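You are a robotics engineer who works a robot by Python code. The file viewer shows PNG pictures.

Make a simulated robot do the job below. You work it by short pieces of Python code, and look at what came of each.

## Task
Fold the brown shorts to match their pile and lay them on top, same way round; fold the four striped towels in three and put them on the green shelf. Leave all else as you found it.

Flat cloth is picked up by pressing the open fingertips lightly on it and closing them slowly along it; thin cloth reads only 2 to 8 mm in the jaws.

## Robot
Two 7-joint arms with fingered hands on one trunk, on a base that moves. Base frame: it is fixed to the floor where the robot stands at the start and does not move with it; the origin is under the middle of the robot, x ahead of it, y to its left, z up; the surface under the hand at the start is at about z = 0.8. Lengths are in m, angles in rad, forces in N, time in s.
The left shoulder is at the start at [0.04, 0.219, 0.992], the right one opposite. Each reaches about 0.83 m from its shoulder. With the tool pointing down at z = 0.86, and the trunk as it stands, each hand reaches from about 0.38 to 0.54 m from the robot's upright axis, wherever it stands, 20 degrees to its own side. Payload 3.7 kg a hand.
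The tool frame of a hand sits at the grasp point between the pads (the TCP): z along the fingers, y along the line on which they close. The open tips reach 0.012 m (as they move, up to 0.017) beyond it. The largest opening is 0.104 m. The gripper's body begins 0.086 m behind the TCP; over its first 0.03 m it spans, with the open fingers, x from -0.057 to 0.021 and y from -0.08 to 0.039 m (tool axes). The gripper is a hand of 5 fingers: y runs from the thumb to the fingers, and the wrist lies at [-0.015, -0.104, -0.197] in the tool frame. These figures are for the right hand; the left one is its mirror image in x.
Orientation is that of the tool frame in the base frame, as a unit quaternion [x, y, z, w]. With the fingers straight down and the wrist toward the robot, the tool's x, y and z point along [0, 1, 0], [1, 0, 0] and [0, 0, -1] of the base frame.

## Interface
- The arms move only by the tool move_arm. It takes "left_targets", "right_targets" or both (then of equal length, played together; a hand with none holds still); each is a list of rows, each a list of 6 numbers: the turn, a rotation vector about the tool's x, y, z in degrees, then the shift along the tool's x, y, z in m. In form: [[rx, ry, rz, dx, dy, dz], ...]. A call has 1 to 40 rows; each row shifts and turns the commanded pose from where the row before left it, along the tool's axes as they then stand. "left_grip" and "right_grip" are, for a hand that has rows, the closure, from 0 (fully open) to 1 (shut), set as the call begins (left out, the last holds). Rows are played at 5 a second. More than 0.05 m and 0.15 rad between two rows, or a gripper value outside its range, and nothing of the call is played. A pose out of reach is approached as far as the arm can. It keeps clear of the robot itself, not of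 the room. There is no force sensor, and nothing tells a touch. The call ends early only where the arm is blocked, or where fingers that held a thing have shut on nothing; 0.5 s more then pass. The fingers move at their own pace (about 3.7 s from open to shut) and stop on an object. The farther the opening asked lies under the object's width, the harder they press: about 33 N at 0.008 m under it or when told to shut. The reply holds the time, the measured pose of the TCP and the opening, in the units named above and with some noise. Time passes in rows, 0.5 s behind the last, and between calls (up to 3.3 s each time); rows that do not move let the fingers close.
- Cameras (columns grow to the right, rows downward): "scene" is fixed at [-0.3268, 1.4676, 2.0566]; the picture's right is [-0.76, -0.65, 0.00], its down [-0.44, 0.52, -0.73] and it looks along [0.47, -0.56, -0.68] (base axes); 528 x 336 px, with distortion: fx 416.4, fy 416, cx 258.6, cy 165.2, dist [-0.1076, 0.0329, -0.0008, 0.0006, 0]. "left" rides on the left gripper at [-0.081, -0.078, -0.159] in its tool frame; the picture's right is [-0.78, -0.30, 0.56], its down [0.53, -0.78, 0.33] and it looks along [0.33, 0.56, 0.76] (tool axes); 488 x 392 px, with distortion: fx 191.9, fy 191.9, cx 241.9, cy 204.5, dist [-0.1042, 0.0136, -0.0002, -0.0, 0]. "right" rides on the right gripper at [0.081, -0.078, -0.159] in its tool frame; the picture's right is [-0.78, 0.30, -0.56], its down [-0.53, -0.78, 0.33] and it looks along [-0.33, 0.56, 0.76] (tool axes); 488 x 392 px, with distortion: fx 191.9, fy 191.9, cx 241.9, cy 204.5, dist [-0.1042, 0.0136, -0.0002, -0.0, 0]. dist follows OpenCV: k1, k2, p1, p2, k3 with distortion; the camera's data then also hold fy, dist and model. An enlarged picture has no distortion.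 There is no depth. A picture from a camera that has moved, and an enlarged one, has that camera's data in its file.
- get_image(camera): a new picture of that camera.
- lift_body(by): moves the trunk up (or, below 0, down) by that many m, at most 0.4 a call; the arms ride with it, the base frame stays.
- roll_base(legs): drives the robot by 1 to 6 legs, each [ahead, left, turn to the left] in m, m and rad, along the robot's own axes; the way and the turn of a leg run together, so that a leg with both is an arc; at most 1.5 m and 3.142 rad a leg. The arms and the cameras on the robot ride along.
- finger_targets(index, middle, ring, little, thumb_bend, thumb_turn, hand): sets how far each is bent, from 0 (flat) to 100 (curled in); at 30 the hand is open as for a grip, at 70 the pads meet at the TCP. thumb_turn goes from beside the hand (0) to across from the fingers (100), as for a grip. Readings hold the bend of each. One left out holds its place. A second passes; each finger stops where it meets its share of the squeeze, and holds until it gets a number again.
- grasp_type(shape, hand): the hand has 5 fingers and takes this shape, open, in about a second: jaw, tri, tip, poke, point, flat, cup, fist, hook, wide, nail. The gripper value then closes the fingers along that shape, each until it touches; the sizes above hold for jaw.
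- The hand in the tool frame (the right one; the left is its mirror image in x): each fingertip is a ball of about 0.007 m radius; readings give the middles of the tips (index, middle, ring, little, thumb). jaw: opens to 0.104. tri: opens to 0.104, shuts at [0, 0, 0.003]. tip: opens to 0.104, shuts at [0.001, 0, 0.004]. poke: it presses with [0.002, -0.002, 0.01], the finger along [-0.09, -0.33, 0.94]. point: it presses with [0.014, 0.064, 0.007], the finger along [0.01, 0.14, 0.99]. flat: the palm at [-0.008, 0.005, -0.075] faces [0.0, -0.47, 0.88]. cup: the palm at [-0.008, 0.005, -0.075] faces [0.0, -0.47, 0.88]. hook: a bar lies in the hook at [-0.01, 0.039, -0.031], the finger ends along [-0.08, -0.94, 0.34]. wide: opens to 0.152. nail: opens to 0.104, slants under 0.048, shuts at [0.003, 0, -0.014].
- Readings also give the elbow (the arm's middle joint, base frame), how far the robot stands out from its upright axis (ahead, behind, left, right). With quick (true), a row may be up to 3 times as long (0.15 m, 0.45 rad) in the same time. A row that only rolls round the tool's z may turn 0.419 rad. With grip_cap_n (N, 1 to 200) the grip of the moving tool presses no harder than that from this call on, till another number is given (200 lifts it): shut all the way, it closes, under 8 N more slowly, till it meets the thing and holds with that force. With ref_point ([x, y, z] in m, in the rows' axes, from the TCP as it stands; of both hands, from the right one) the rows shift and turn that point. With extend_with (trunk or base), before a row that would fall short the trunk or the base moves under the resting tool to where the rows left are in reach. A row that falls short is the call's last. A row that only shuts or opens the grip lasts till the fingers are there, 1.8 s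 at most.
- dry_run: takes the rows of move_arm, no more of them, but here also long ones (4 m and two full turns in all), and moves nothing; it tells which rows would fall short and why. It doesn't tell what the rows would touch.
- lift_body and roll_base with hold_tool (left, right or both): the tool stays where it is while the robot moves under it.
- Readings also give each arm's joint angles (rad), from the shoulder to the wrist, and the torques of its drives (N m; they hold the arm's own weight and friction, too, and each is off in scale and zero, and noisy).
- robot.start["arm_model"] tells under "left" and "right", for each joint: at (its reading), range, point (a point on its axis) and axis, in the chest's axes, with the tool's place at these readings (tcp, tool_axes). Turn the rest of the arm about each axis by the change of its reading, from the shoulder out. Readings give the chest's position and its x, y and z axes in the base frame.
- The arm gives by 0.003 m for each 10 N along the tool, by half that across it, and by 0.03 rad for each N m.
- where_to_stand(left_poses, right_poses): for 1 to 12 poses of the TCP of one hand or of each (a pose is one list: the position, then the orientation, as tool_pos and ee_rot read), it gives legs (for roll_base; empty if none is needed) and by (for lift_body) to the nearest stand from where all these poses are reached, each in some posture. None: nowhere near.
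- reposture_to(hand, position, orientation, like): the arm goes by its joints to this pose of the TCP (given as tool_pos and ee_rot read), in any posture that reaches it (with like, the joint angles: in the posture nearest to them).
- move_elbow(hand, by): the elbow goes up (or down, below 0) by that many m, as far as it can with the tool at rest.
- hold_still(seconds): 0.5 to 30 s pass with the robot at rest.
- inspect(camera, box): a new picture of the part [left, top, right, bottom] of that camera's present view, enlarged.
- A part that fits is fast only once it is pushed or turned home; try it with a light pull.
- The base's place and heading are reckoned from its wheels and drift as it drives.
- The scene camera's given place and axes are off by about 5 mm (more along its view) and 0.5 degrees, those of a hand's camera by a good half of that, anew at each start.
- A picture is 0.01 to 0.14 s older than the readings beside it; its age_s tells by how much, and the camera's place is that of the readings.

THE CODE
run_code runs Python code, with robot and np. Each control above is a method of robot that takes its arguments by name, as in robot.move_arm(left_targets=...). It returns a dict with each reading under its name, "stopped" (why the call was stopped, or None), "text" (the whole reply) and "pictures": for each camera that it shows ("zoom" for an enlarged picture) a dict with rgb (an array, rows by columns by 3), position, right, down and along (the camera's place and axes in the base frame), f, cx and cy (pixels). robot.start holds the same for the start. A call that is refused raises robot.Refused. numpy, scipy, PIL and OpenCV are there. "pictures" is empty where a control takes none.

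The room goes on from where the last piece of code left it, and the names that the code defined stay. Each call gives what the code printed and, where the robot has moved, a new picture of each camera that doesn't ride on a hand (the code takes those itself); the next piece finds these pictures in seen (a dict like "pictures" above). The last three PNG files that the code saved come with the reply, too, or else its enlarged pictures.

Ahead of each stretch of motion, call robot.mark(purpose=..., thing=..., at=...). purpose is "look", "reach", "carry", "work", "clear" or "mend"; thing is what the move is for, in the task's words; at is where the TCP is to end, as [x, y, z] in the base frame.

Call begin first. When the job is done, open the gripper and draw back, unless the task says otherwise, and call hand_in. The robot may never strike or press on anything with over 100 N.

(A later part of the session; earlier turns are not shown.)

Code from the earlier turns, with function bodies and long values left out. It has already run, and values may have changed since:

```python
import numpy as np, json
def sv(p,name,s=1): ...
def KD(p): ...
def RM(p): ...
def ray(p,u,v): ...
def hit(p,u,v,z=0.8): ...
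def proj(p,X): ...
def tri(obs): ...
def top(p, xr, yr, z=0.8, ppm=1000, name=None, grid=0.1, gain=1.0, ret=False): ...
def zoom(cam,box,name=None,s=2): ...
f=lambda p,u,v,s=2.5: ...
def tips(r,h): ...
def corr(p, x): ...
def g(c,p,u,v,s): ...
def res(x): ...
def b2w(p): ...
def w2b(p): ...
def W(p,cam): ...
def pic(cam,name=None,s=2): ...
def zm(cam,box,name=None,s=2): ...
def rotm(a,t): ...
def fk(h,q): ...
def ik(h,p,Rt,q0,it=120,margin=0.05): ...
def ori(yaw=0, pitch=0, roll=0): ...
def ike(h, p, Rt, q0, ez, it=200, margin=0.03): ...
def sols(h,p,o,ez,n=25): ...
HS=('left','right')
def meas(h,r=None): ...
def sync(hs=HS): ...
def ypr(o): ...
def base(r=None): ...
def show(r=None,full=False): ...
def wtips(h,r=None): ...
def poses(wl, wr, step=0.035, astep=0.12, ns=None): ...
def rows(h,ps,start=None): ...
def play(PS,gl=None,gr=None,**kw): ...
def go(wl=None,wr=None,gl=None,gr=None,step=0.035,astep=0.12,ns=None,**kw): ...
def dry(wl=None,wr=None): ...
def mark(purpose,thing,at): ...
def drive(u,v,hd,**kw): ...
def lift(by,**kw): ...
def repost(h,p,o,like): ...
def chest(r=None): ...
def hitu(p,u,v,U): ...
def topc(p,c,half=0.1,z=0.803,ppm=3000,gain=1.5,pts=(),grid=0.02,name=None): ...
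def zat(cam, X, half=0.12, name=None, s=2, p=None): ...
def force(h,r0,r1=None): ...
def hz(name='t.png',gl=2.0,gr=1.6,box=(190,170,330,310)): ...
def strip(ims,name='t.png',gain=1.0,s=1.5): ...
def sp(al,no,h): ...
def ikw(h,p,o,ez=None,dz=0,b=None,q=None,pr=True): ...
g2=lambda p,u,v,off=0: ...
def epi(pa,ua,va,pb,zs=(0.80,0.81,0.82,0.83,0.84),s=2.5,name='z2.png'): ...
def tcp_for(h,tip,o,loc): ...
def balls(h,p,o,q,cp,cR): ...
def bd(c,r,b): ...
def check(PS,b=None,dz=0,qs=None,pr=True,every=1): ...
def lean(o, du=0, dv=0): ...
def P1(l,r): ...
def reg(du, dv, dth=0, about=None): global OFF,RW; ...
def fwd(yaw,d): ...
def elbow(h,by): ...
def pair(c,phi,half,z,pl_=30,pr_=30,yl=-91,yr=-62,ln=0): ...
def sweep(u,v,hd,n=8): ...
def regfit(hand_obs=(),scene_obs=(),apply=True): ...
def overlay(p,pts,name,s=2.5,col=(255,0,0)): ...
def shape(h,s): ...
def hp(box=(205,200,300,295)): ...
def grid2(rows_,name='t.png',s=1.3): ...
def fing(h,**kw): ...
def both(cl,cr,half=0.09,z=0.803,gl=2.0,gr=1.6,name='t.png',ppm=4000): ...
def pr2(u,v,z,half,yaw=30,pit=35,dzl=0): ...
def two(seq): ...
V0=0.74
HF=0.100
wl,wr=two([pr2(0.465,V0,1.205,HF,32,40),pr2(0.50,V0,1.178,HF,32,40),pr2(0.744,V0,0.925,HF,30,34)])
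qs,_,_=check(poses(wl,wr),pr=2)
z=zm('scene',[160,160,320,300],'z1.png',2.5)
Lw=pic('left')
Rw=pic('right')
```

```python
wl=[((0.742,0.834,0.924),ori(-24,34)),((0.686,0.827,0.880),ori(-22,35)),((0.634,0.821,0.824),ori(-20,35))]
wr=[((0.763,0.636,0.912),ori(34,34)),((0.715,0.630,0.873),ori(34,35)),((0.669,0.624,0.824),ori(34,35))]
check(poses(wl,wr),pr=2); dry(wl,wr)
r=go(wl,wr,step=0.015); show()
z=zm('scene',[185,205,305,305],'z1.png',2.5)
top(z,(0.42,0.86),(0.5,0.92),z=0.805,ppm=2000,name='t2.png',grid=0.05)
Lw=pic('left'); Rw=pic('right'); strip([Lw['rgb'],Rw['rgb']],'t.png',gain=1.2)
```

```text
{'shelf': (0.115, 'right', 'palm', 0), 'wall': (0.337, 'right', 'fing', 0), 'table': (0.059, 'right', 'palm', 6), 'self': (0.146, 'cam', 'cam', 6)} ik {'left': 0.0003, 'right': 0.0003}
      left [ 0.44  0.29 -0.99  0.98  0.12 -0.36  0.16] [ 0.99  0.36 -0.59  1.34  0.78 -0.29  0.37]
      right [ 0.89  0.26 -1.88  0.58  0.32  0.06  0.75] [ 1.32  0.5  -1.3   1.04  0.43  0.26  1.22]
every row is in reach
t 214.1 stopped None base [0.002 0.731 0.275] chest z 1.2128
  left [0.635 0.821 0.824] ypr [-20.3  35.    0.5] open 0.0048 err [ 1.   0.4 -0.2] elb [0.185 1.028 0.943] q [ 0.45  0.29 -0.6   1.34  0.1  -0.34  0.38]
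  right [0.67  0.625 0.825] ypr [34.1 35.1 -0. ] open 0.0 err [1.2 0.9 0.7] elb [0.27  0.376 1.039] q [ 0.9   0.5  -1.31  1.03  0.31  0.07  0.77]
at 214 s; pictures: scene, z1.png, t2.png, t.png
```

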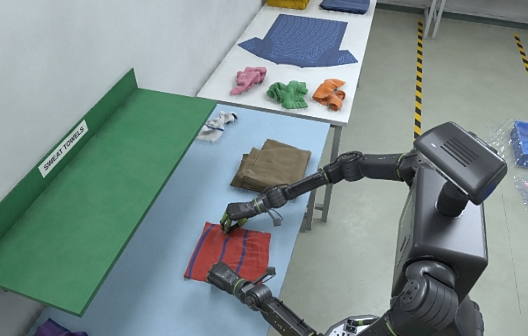

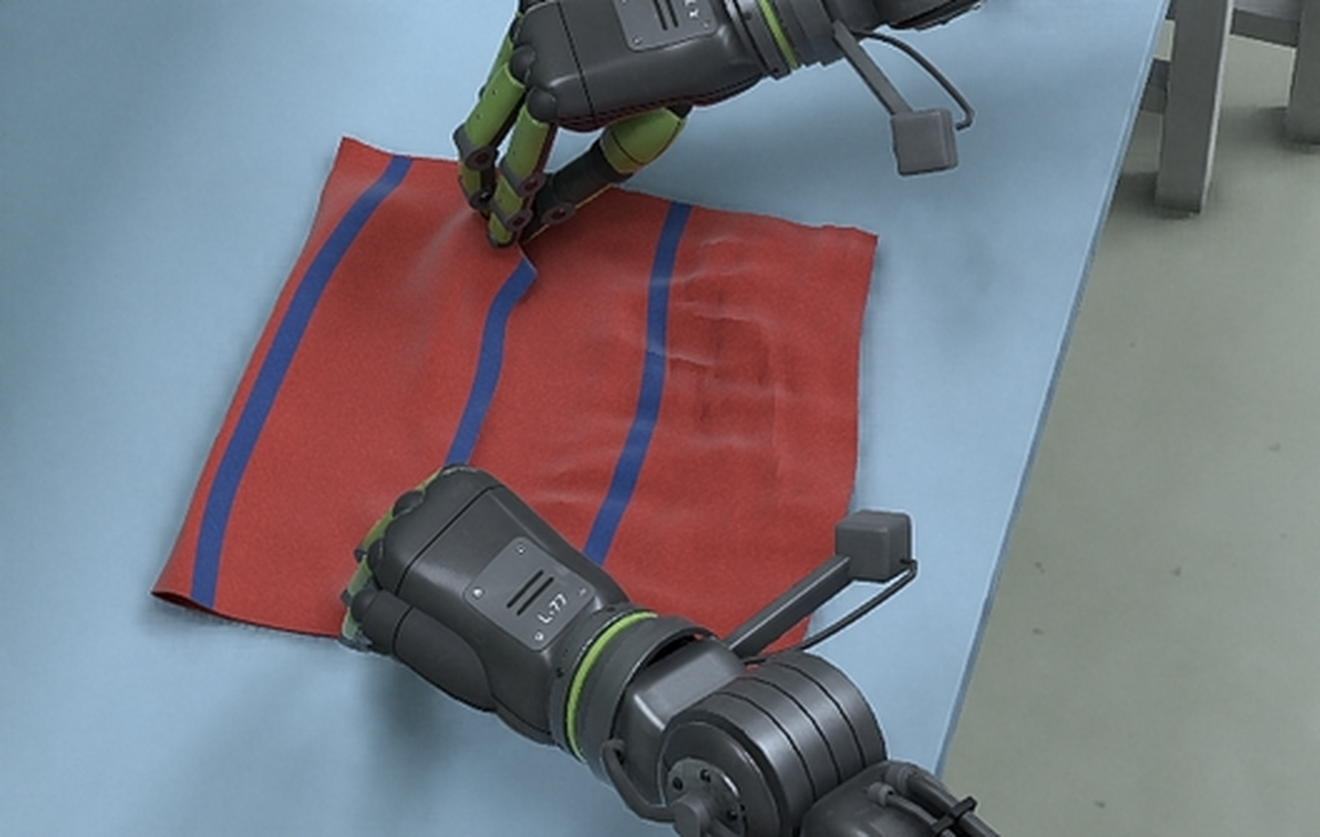

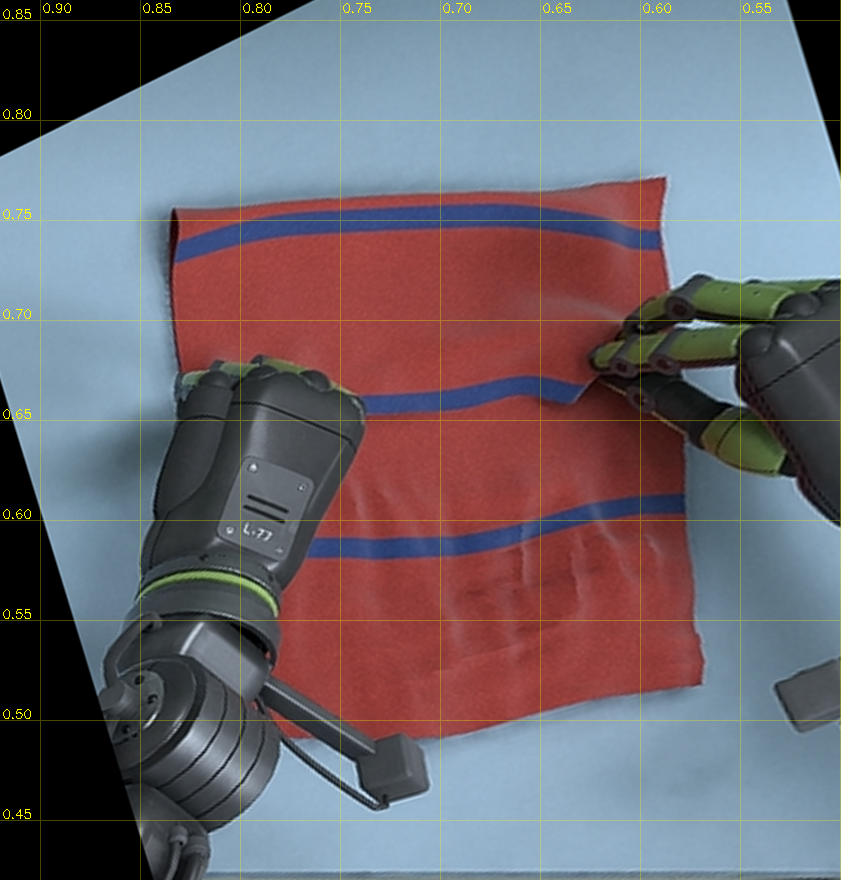

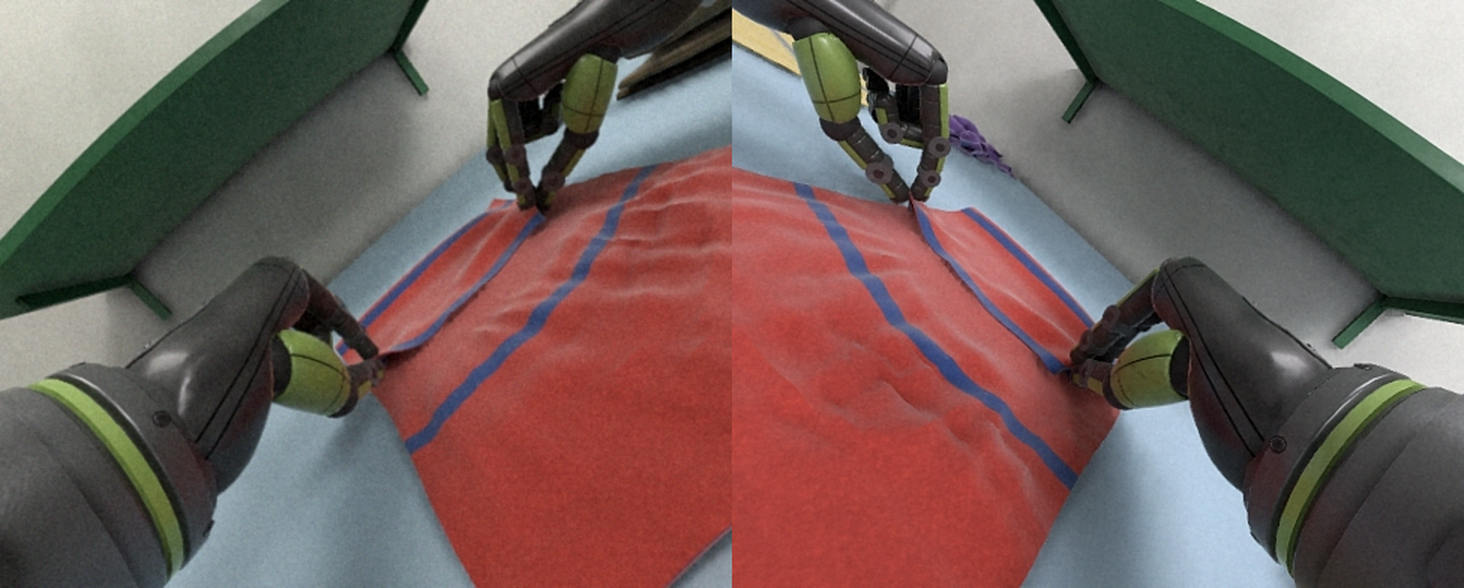

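```python
r=go([((0.617,0.820,0.826),None)],[((0.646,0.621,0.826),None)],ns=[3])
mark('clear','red striped towel',(0.61,0.83,0.87))
r=go([((0.611,0.822,0.834),ori(-20,24))],[((0.640,0.618,0.834),ori(32,24))],gl=0.6,gr=0.6,ns=[6])
r=go([((0.615,0.83,0.875),ori(-12,8))],[((0.635,0.615,0.875),ori(22,8))],step=0.015); show()
z=zm('scene',[185,205,305,305],'z1.png',2.5)
top(z,(0.42,0.86),(0.5,0.92),z=0.805,ppm=2000,name='t2.png',grid=0.05)
Lw=pic('left'); Rw=pic('right'); strip([Lw['rgb'],Rw['rgb']],'t.png',gain=1.2)
```

```text
t 218.3 stopped None base [0.002 0.731 0.275] chest z 1.2127
  left [0.616 0.83  0.875] ypr [-12.1   8.    0.2] open 0.0426 err [0.8 0.3 0.1] elb [0.248 1.027 0.988] q [ 0.7   0.28 -0.67  1.46  0.32 -1.14  0.43]
  right [0.635 0.616 0.876] ypr [22.1  8.1  0.1] open 0.0423 err [0.2 1.2 0.6] elb [0.312 0.36  1.144] q [ 1.33  0.56 -1.69  1.35  0.87 -0.62  0.78]
at 218 s; pictures: scene, z1.png, t2.png, t.png
```

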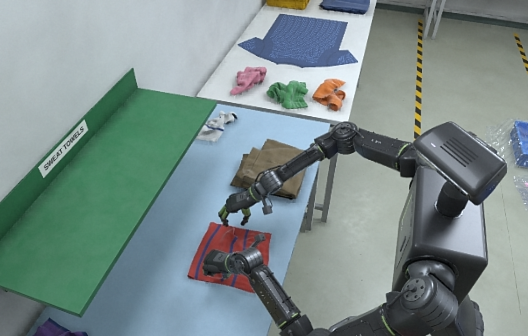

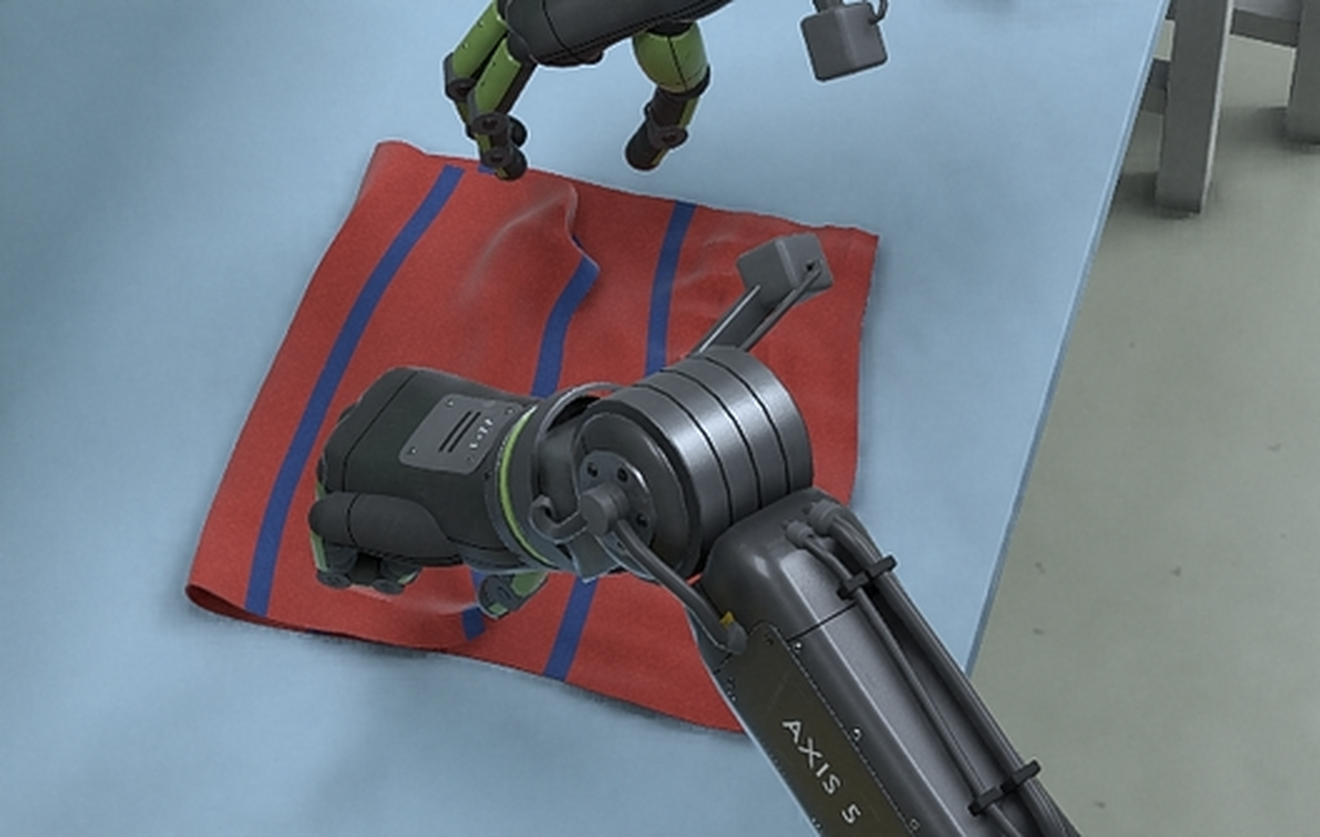

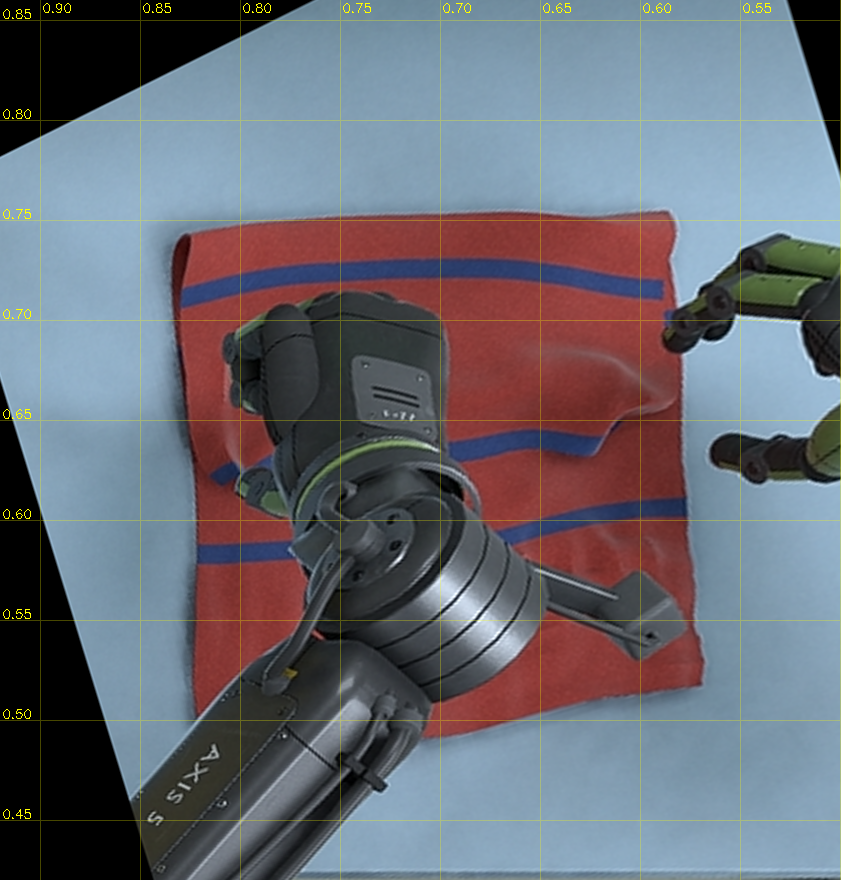

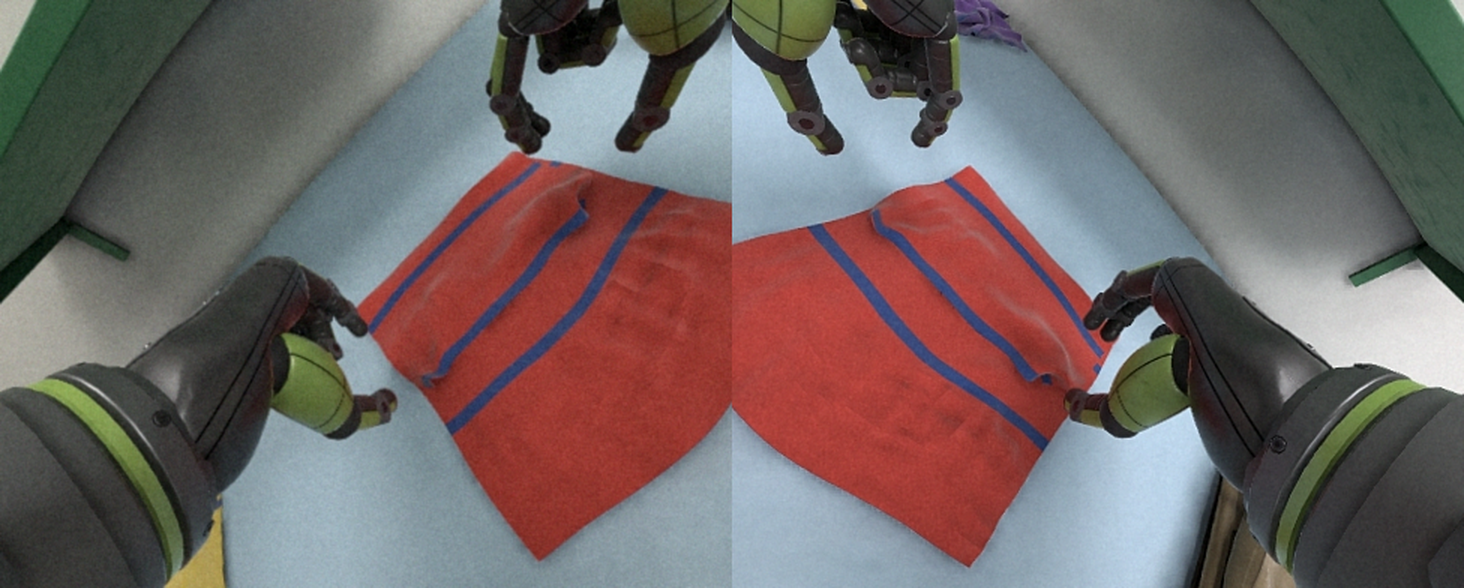

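```python
mark('reach','red striped towel',(0.733,0.808,0.812))
shape('left','tri')
r=drive(0.14,0.71,1)
wl=[((0.733,0.808,0.835),ori(-10,-1.5))]; wr=[((0.742,0.607,0.835),ori(18,-1.5))]
check(poses(wl,wr),pr=2); dry(wl,wr)
r=go(wl,wr,gl=0.7,gr=0.7,ns=[10]); show()
both((0.735,0.81),(0.74,0.61),half=0.06,z=0.806,gl=1.4,gr=1.1)
```

```text
{'shelf': (0.121, 'right', 'wrist', 0), 'wall': (0.319, 'right', 'fing', 0), 'table': (0.087, 'right', 'palm', 1), 'self': (0.019, 'cam', 'cam', 1)} ik {'left': 0.0, 'right': 0.0}
      left [ 0.7   0.24 -0.69  1.37  0.33 -1.23  0.43] [ 0.7   0.27 -0.68  1.42  0.35 -1.19  0.44]
      right [ 1.3   0.5  -1.72  1.35  0.88 -0.77  0.83] [ 1.31  0.53 -1.71  1.35  0.9  -0.7   0.86]
every row is in reach
t 223.8 stopped None base [0.142 0.711 0.734] chest z 1.2128
  left [0.733 0.808 0.835] ypr [-10.2  -1.4  -0.1] open 0.0322 err [ 0.2 -0.3  0.3] elb [0.39  0.993 0.986] q [ 0.7   0.24 -0.69  1.37  0.35 -1.23  0.43]
  right [0.742 0.607 0.835] ypr [18.2 -1.4  0. ] open 0.0297 err [-0.3  0.3  0.1] elb [0.461 0.357 1.132] q [ 1.29  0.51 -1.71  1.35  0.9  -0.77  0.85]
at 224 s; pictures: scene, t.png
```

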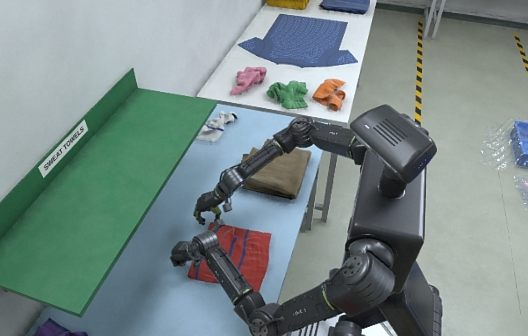

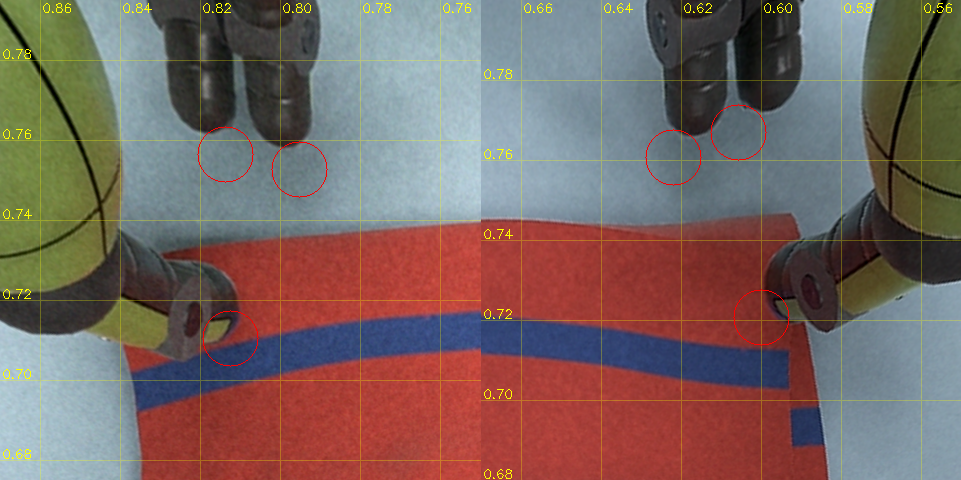

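```python
r0=go([((0.724,0.813,0.824),ori(-8,-1.2))],[((0.733,0.614,0.824),ori(14,-1.2))],step=0.008)
r=go([((0.724,0.813,0.811),None)],[((0.733,0.614,0.811),None)],step=0.005)
for h in HS: print(h,force(h,r0),wtips(h)[[0,1,4],2])
mark('carry','red striped towel',(1.005,0.83,1.165))
r=go([((0.722,0.813,0.811),None)],[((0.731,0.614,0.811),None)],gl=1,gr=1,ns=[7])
for h in HS: print(h,r[h+'_bend'],r[h+'_opening'])
a=hp(); grid2([a],s=1.5)
```

```text
left [-0.256  0.369  1.969] [0.808 0.809 0.81 ]
right [-0.172 -0.409  4.472] [0.811 0.81  0.812]
left [70.0, 71.0, 100.0, 100.0, 71.0, 100.0] 0.0
right [71.0, 72.0, 100.0, 100.0, 66.0, 100.0] 0.0
at 230 s; pictures: scene, t.png
```

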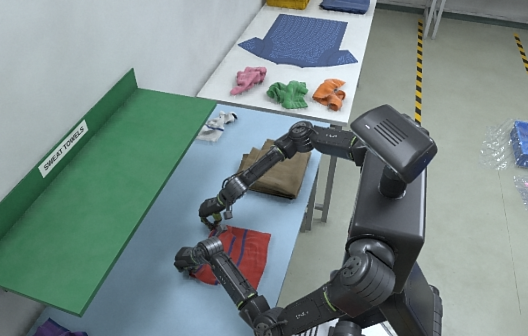

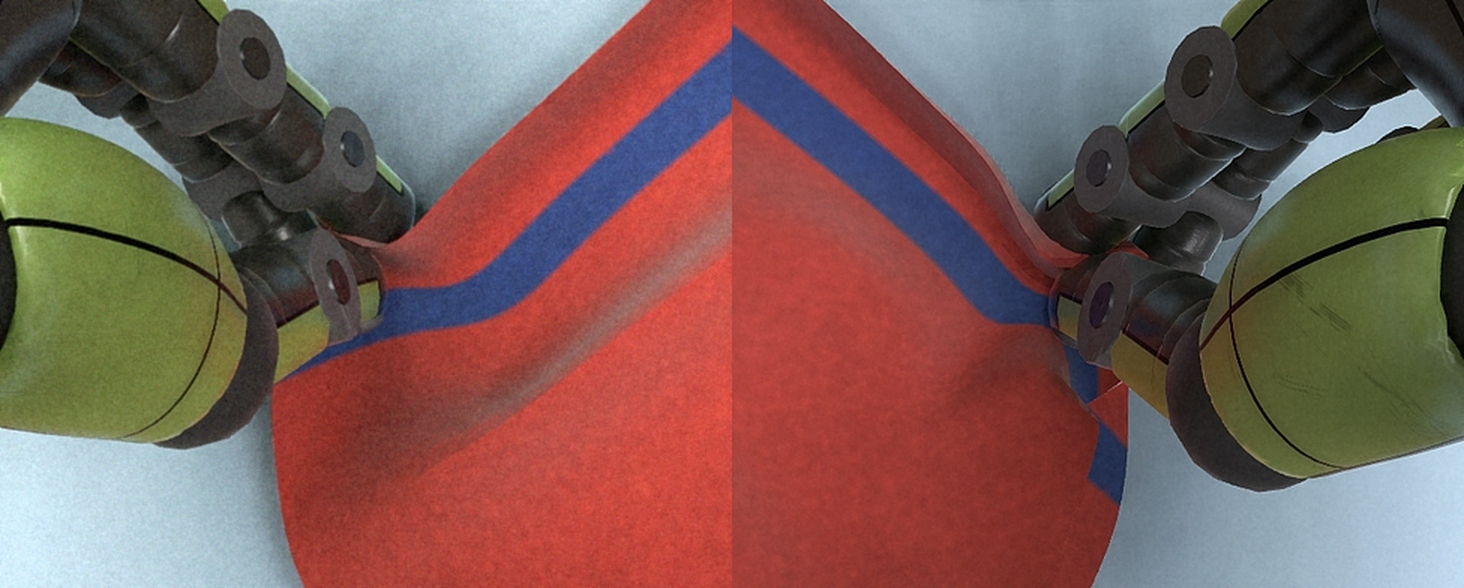

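```python
def pr3(u,v,z,half,yaw=20,pit=35,phi=0):
    d=np.array([-np.sin(np.radians(phi)),np.cos(np.radians(phi)),0])*half; c=np.array([u,v,z])
    return (c+d,ori(phi-yaw,pit)),(c-d,ori(phi+yaw,pit))
HF=0.1015
wl,wr=two([pr3(0.72,0.7135,0.835,0.100,13,2,2.5),pr3(0.655,0.71,0.93,HF,20,20,2),pr3(0.62,0.71,1.10,HF,22,40,0),pr3(0.68,0.71,1.44,HF,22,65,0)])
qs,_,_=check(poses(wl,wr),pr=2); dry(wl,wr)
B5=(0.325,0.565,0)
for a_ in ((0.975,1.415,60),(1.118,1.275,50),(1.012,1.165,35)):
    qs,_,_=check(P1(*pr3(a_[0],0.565,a_[1],HF,20,a_[2])),b=B5,qs=qs,pr=2)
```

```text
{'shelf': (0.14, 'right', 'fing', 6), 'wall': (0.355, 'right', 'fing', 0), 'table': (0.087, 'right', 'palm', 0), 'self': (0.019, 'cam', 'cam', 0)} ik {'left': 0.0, 'right': 0.0}
      left [ 0.43  0.29 -0.68  1.5   0.24 -1.34  0.47] [ 1.34  0.57 -0.36  2.41  0.5  -1.16  0.55]
      right [ 1.22  0.54 -1.69  1.47  0.15 -1.06  1.06] [ 1.88  1.02 -1.16  2.43  0.7  -0.83  1.39]
every row is in reach
   {'shelf': (0.096, 'left', 'elbow', 0), 'wall': (0.146, 'right', 'tips', 0), 'table': (0.312, 'left', 'elbow', 0), 'self': (0.117, 'cam', 'cam', 0)} ik {'left': 0.0, 'right': 0.0001}
      left [ 1.37  0.3  -0.42  1.58  0.5  -1.04  0.33] [ 1.37  0.3  -0.42  1.58  0.5  -1.04  0.33]
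      right [ 1.84  0.66 -1.27  1.58  0.62 -0.71  1.  ] [ 1.84  0.66 -1.27  1.58  0.62 -0.71  1.  ]
   {'shelf': (0.059, 'left', 'fa3', 0), 'wall': (0.001, 'right', 'tips', 0), 'table': (0.314, 'left', 'elbow', 0), 'self': (0.114, 'cam', 'cam', 0)} ik {'left': 0.0003, 'right': 0.0001}
      left [ 1.39  0.19 -0.54  0.92  0.69 -0.63  0.01] [ 1.39  0.19 -0.54  0.92  0.69 -0.63  0.01]
      right [ 1.75  0.38 -1.54  0.92  0.94 -0.3   0.69] [ 1.75  0.38 -1.54  0.92  0.94 -0.3   0.69]
   {'shelf': (0.01, 'left', 'tips', 0), 'wall': (0.095, 'left', 'fing', 0), 'table': (0.229, 'left', 'elbow', 0), 'self': (0.102, 'cam', 'cam', 0)} ik {'left': 0.0, 'right': 0.0}
      left [ 1.08  0.35 -0.56  1.52  0.55 -1.05  0.29] [ 1.08  0.35 -0.56  1.52  0.55 -1.05  0.29]
      right [ 1.65  0.64 -1.51  1.52  0.74 -0.67  0.94] [ 1.65  0.64 -1.51  1.52  0.74 -0.67  0.94]
at 230 s; pictures: scene
```

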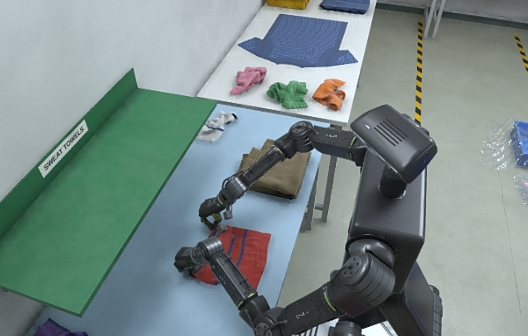

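```python
r=go(wl,wr,step=[0.008,0.022,0.03,0.035]); show()
Lw=pic('left'); Rw=pic('right'); strip([Lw['rgb'],Rw['rgb']],'t2.png',gain=1.2)
sweep(0.32,0.57,0)
```

```text
t 235.2 stopped None base [0.142 0.711 0.734] chest z 1.2128
  left [0.679 0.81  1.439] ypr [-22.3  64.9   0.2] open 0.0 err [-0.8 -1.5 -1.2] elb [0.474 1.034 1.164] q [ 1.34  0.35 -0.36  1.98  0.5  -1.27  0.47]
  right [0.679 0.608 1.44 ] ypr [22.2 64.9  0.2] open 0.0 err [-0.6 -0.2 -0.2] elb [0.396 0.265 1.29 ] q [ 1.89  0.86 -1.16  2.    0.6  -0.92  1.14]
   {'shelf': (0.104, 'left', 'elbow', 1.0), 'wall': (0.261, 'left', 'tips', 1.0), 'table': (0.304, 'left', 'elbow', 0.0), 'chest': (np.float64(0.005), 1.0)}
at 235 s; pictures: scene, t2.png
```

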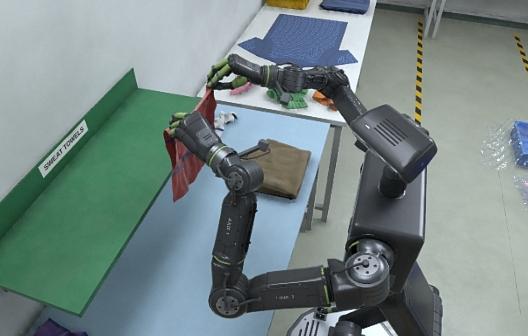

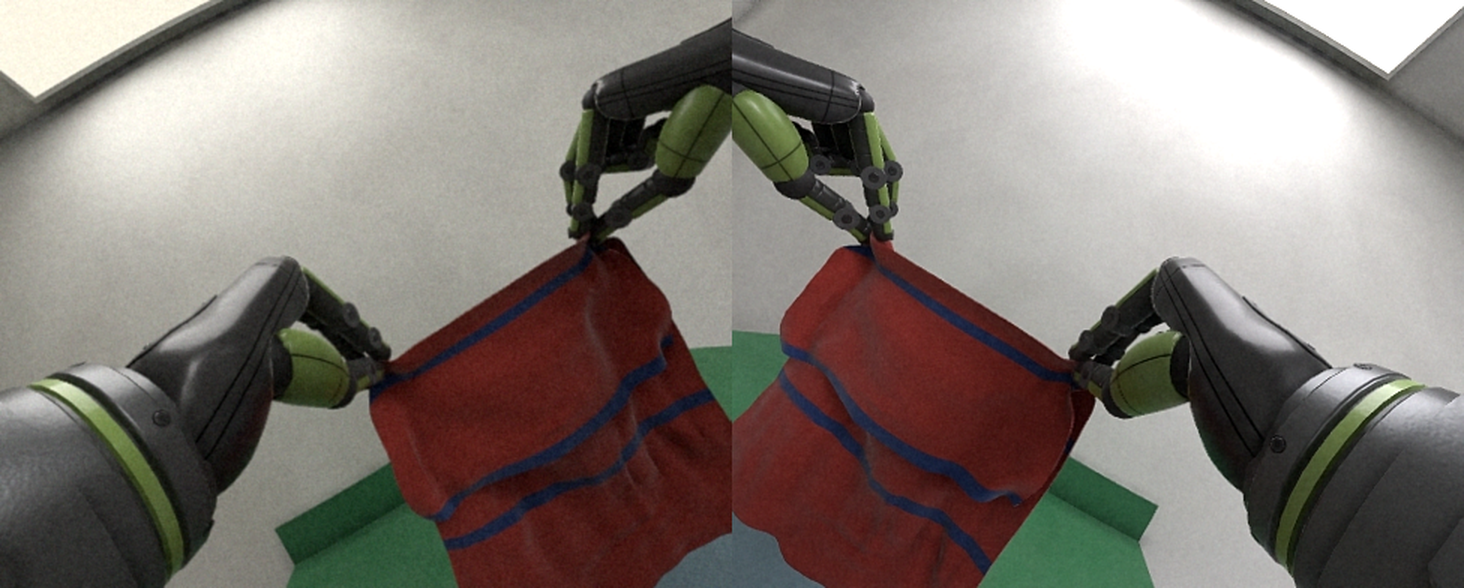

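```python
z=zm('scene',[150,60,260,210],None); overlay(z,np.vstack([wtips('left')[[0,1,4]],wtips('right')[[0,1,4]]]),'z1.png',3)
print('C end L',tri([g2(Lw,437,517),g2(Rw,783,346,732)]),'s3 L',tri([g2(Lw,447,544),g2(Rw,781,376,732)]))
print('s3 R',tri([g2(Lw,712,396),g2(Rw,987,568,732)]))
```

```text
C end L (array([0.696, 0.822, 1.32 ]), [0.0003302764342455037, 0.0003302764342455247]) s3 L (array([0.718, 0.829, 1.287]), [6.689763963795537e-05, 6.689763963806782e-05])
s3 R (array([0.693, 0.597, 1.276]), [0.0010854409443610932, 0.0010854409443612034])
at 236 s; pictures: z1.png
```

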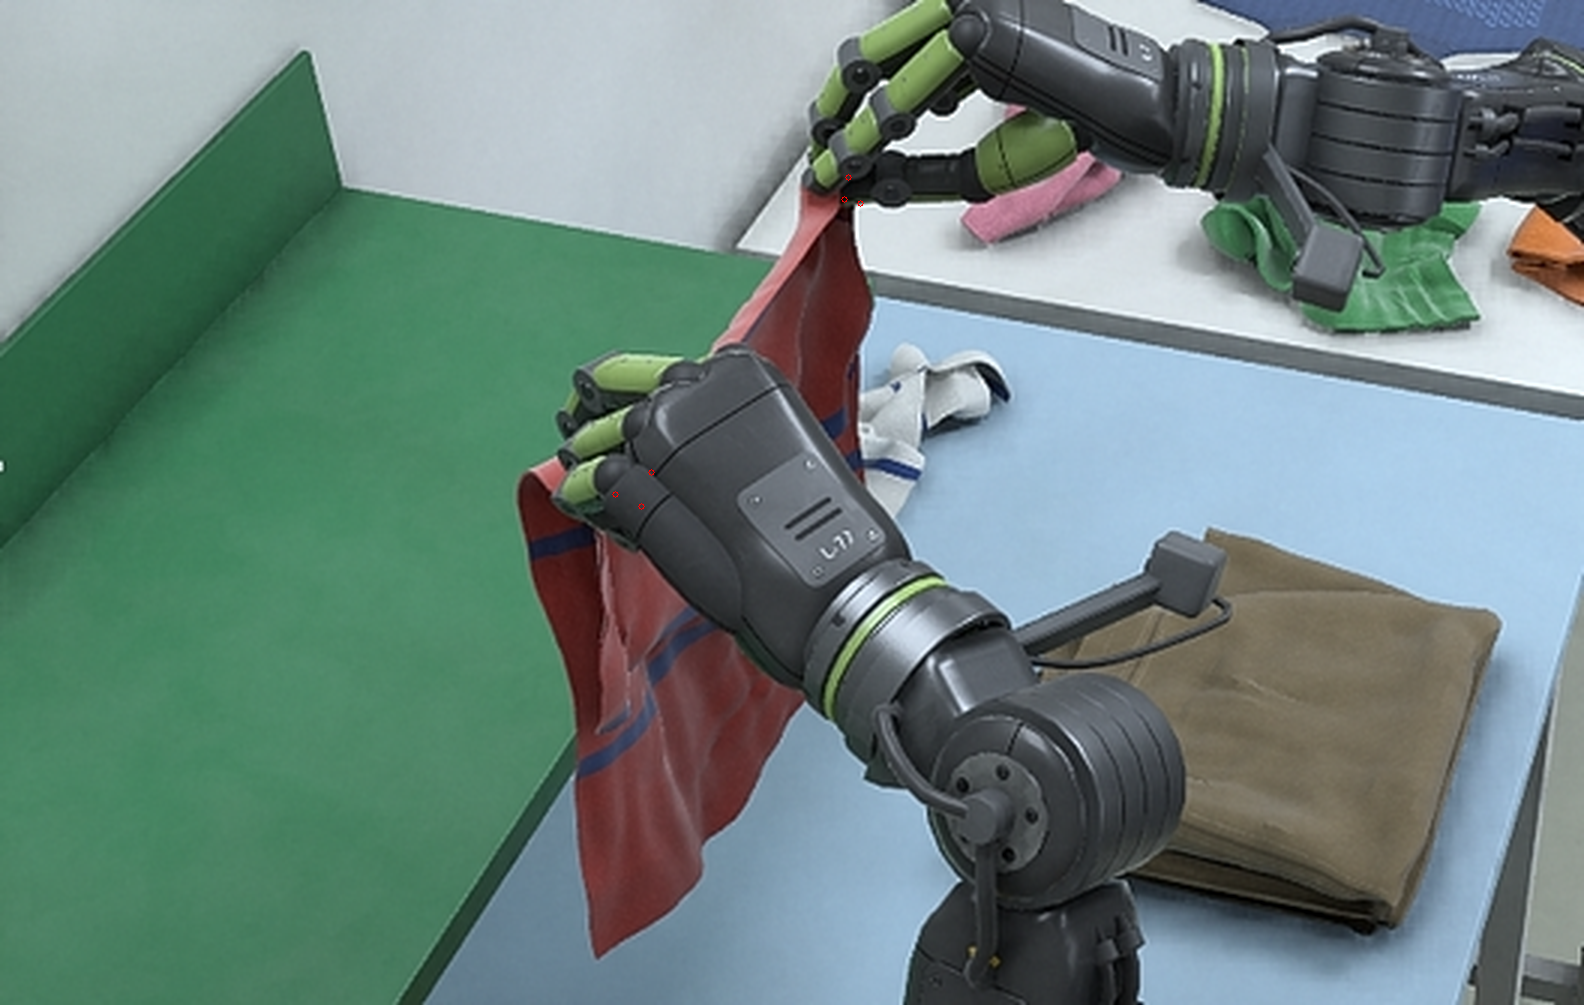

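```python
reg(-0.008,0.005)
r=drive(0.315,0.57,0); show()
V1=0.57
wl,wr=two([pr3(0.950,V1,1.412,HF,20,60),pr3(0.968,V1,1.385,HF,20,58),pr3(1.098,V1,1.272,HF,18,48)])
_,o_,_=check(poses(wl,wr),pr=2); dry(wl,wr)
r=go(wl,wr,step=[0.025,0.012,0.015]); show()
z=zm('scene',[50,70,220,230],'z1.png',2.5)
Lw=pic('left'); Rw=pic('right'); strip([Lw['rgb'],Rw['rgb']],'t2.png',gain=1.2)
```

```text
t 238.8 stopped None base [0.319 0.566 0.046] chest z 1.213
  left [0.856 0.656 1.438] ypr [-23.2  65.    0.3] open 0.0 err [0. 0. 0.] elb [0.652 0.883 1.163] q [ 1.34  0.35 -0.36  1.99  0.5  -1.27  0.47]
  right [0.854 0.454 1.44 ] ypr [21.4 64.9  0.3] open 0.0 err [0. 0. 0.] elb [0.565 0.116 1.289] q [ 1.88  0.86 -1.16  2.    0.6  -0.92  1.14]
   {'shelf': (0.062, 'left', 'fa3', 8), 'wall': (0.021, 'left', 'tips', 8), 'table': (0.288, 'left', 'elbow', 5), 'self': (0.099, 'cam', 'cam', 8)} ik {'left': 0.0002, 'right': 0.0002}
      left [ 1.29  0.21 -0.52  1.04  0.5  -1.2   0.1 ] [ 1.35  0.35 -0.37  1.89  0.59 -0.74  0.43]
      right [ 1.72  0.41 -1.45  1.03  0.57 -0.88  0.79] [ 1.86  0.8  -1.2   1.9   0.78 -0.45  1.11]
every row is in reach
t 243.2 stopped None base [0.319 0.566 0.046] chest z 1.2125
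  left [1.098 0.672 1.272] ypr [-18.1  48.   -0.3] open 0.0 err [-0.3  0.3 -0.4] elb [0.664 0.836 1.162] q [ 1.35  0.2  -0.51  1.05  0.58 -0.75  0.1 ]
  right [1.099 0.47  1.272] ypr [18.3 48.3 -0.1] open 0.0 err [0.7 1.3 0.4] elb [0.652 0.234 1.258] q [ 1.71  0.42 -1.42  1.04  0.77 -0.46  0.78]
at 244 s; pictures: scene, z1.png, t2.png
```

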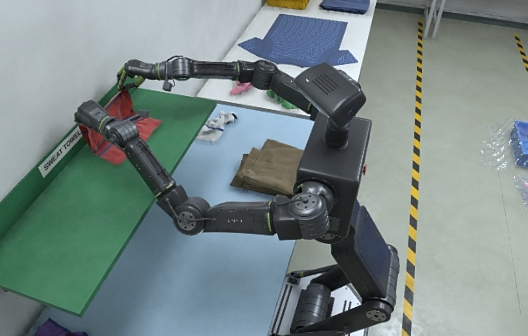

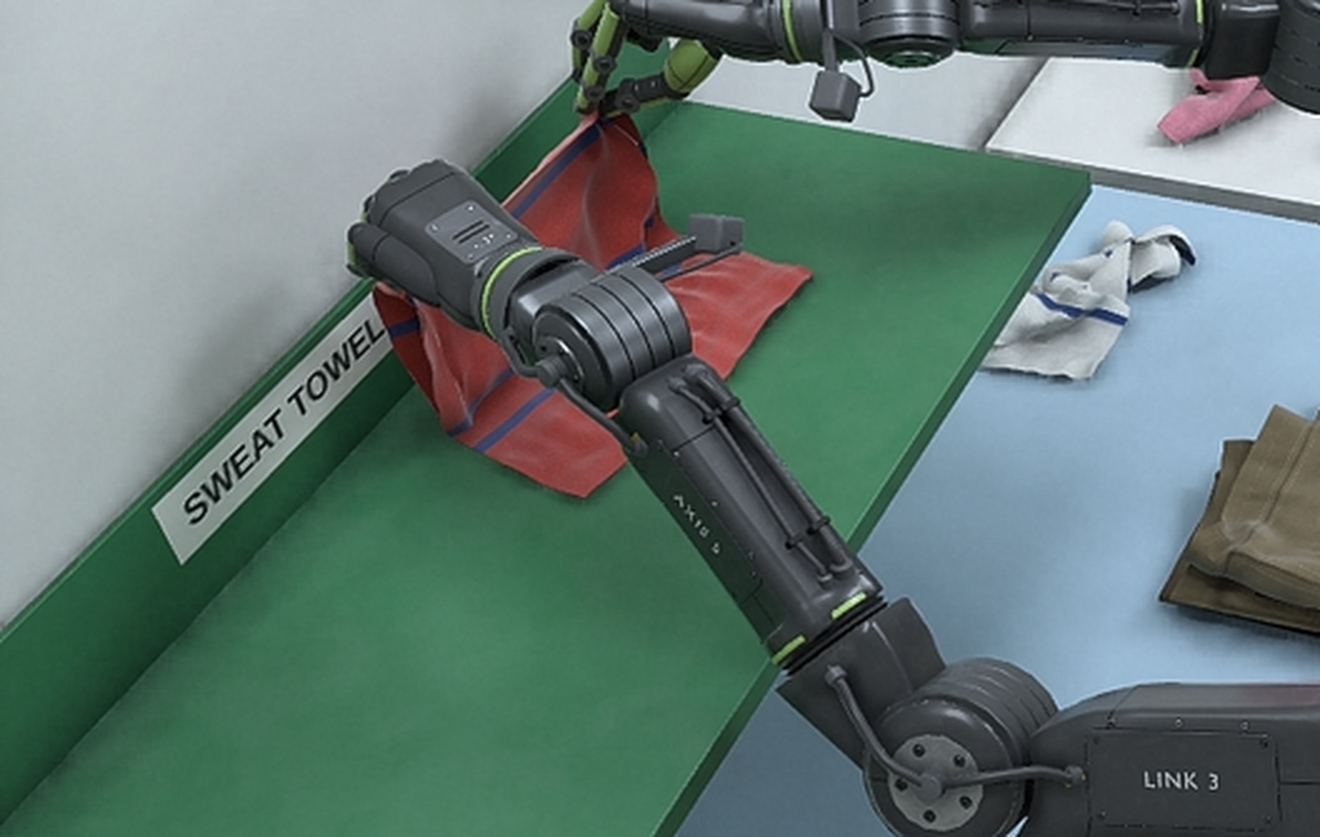

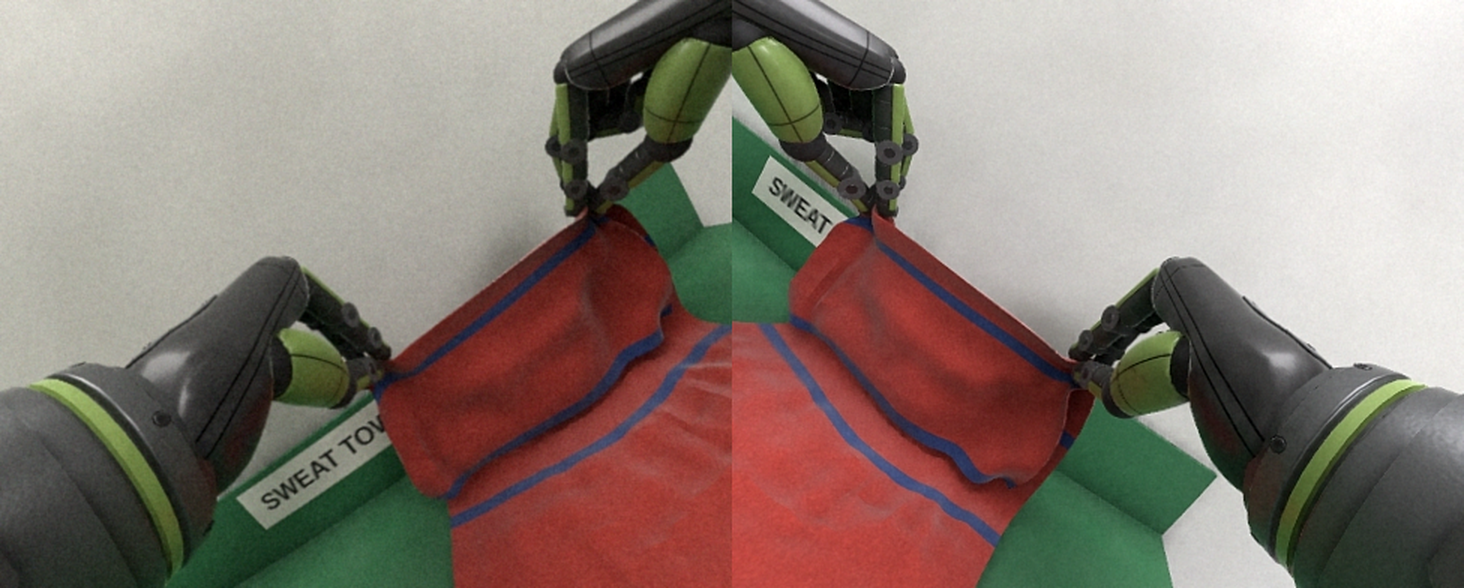

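```python
aL=hit(*f(z,586,497),1.143); aR=hit(*f(z,813,273),1.143); print(aL,aR,'s3',hit(*f(z,478,450),1.143),hit(*g2(Lw,453,522),1.143),hit(*g2(Rw,765,324,732),1.143),hit(*g2(Lw,727,328),1.143),hit(*g2(Rw,997,541,732),1.143))
```

```text
[0.997 0.699 1.143] [0.965 0.45  1.143] s3 [1.086 0.68  1.143] [1.081 0.69  1.143] [1.085 0.685 1.143] [1.063 0.455 1.143] [1.064 0.451 1.143]
at 244 s; pictures: none, as the robot has not moved
```

```python
wl=[((1.085,0.672,1.264),ori(-22,46)),((1.045,0.674,1.222),ori(-22,40)),((1.004,0.676,1.166),ori(-22,35))]
wr=[((1.070,0.470,1.264),ori(14,46)),((1.025,0.471,1.222),ori(14,40)),((0.978,0.474,1.166),ori(14,35))]
check(poses(wl,wr)); 
r=go(wl,wr,step=0.013); show()
z=zm('scene',[70,95,190,195],'z1.png',2.5)
Lw=pic('left'); Rw=pic('right'); strip([Lw['rgb'],Rw['rgb']],'t2.png',gain=1.2)
top(z,(0.9,1.2),(0.38,0.78),z=1.15,ppm=2400,name='t.png',grid=0.05);
```

```text
{'shelf': (0.011, 'left', 'tips', 5), 'wall': (0.031, 'left', 'fing', 0), 'table': (0.227, 'left', 'elbow', 5), 'self': (0.09, 'cam', 'cam', 5)} ik {'left': 0.0, 'right': 0.0}
t 247.1 stopped None base [0.319 0.566 0.046] chest z 1.2115
  left [1.002 0.676 1.167] ypr [-22.4  35.4   0.2] open 0.0 err [-1.6 -0.4  1.1] elb [0.627 0.888 1.086] q [ 1.08  0.37 -0.52  1.53  0.62 -1.05  0.21]
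  right [0.977 0.476 1.169] ypr [13.8 35.5 -0.2] open 0.0 err [-1.3  1.8  2.8] elb [0.624 0.171 1.224] q [ 1.61  0.64 -1.43  1.69  0.56 -0.93  1.12]
at 247 s; pictures: scene, z1.png, t2.png, t.png
```

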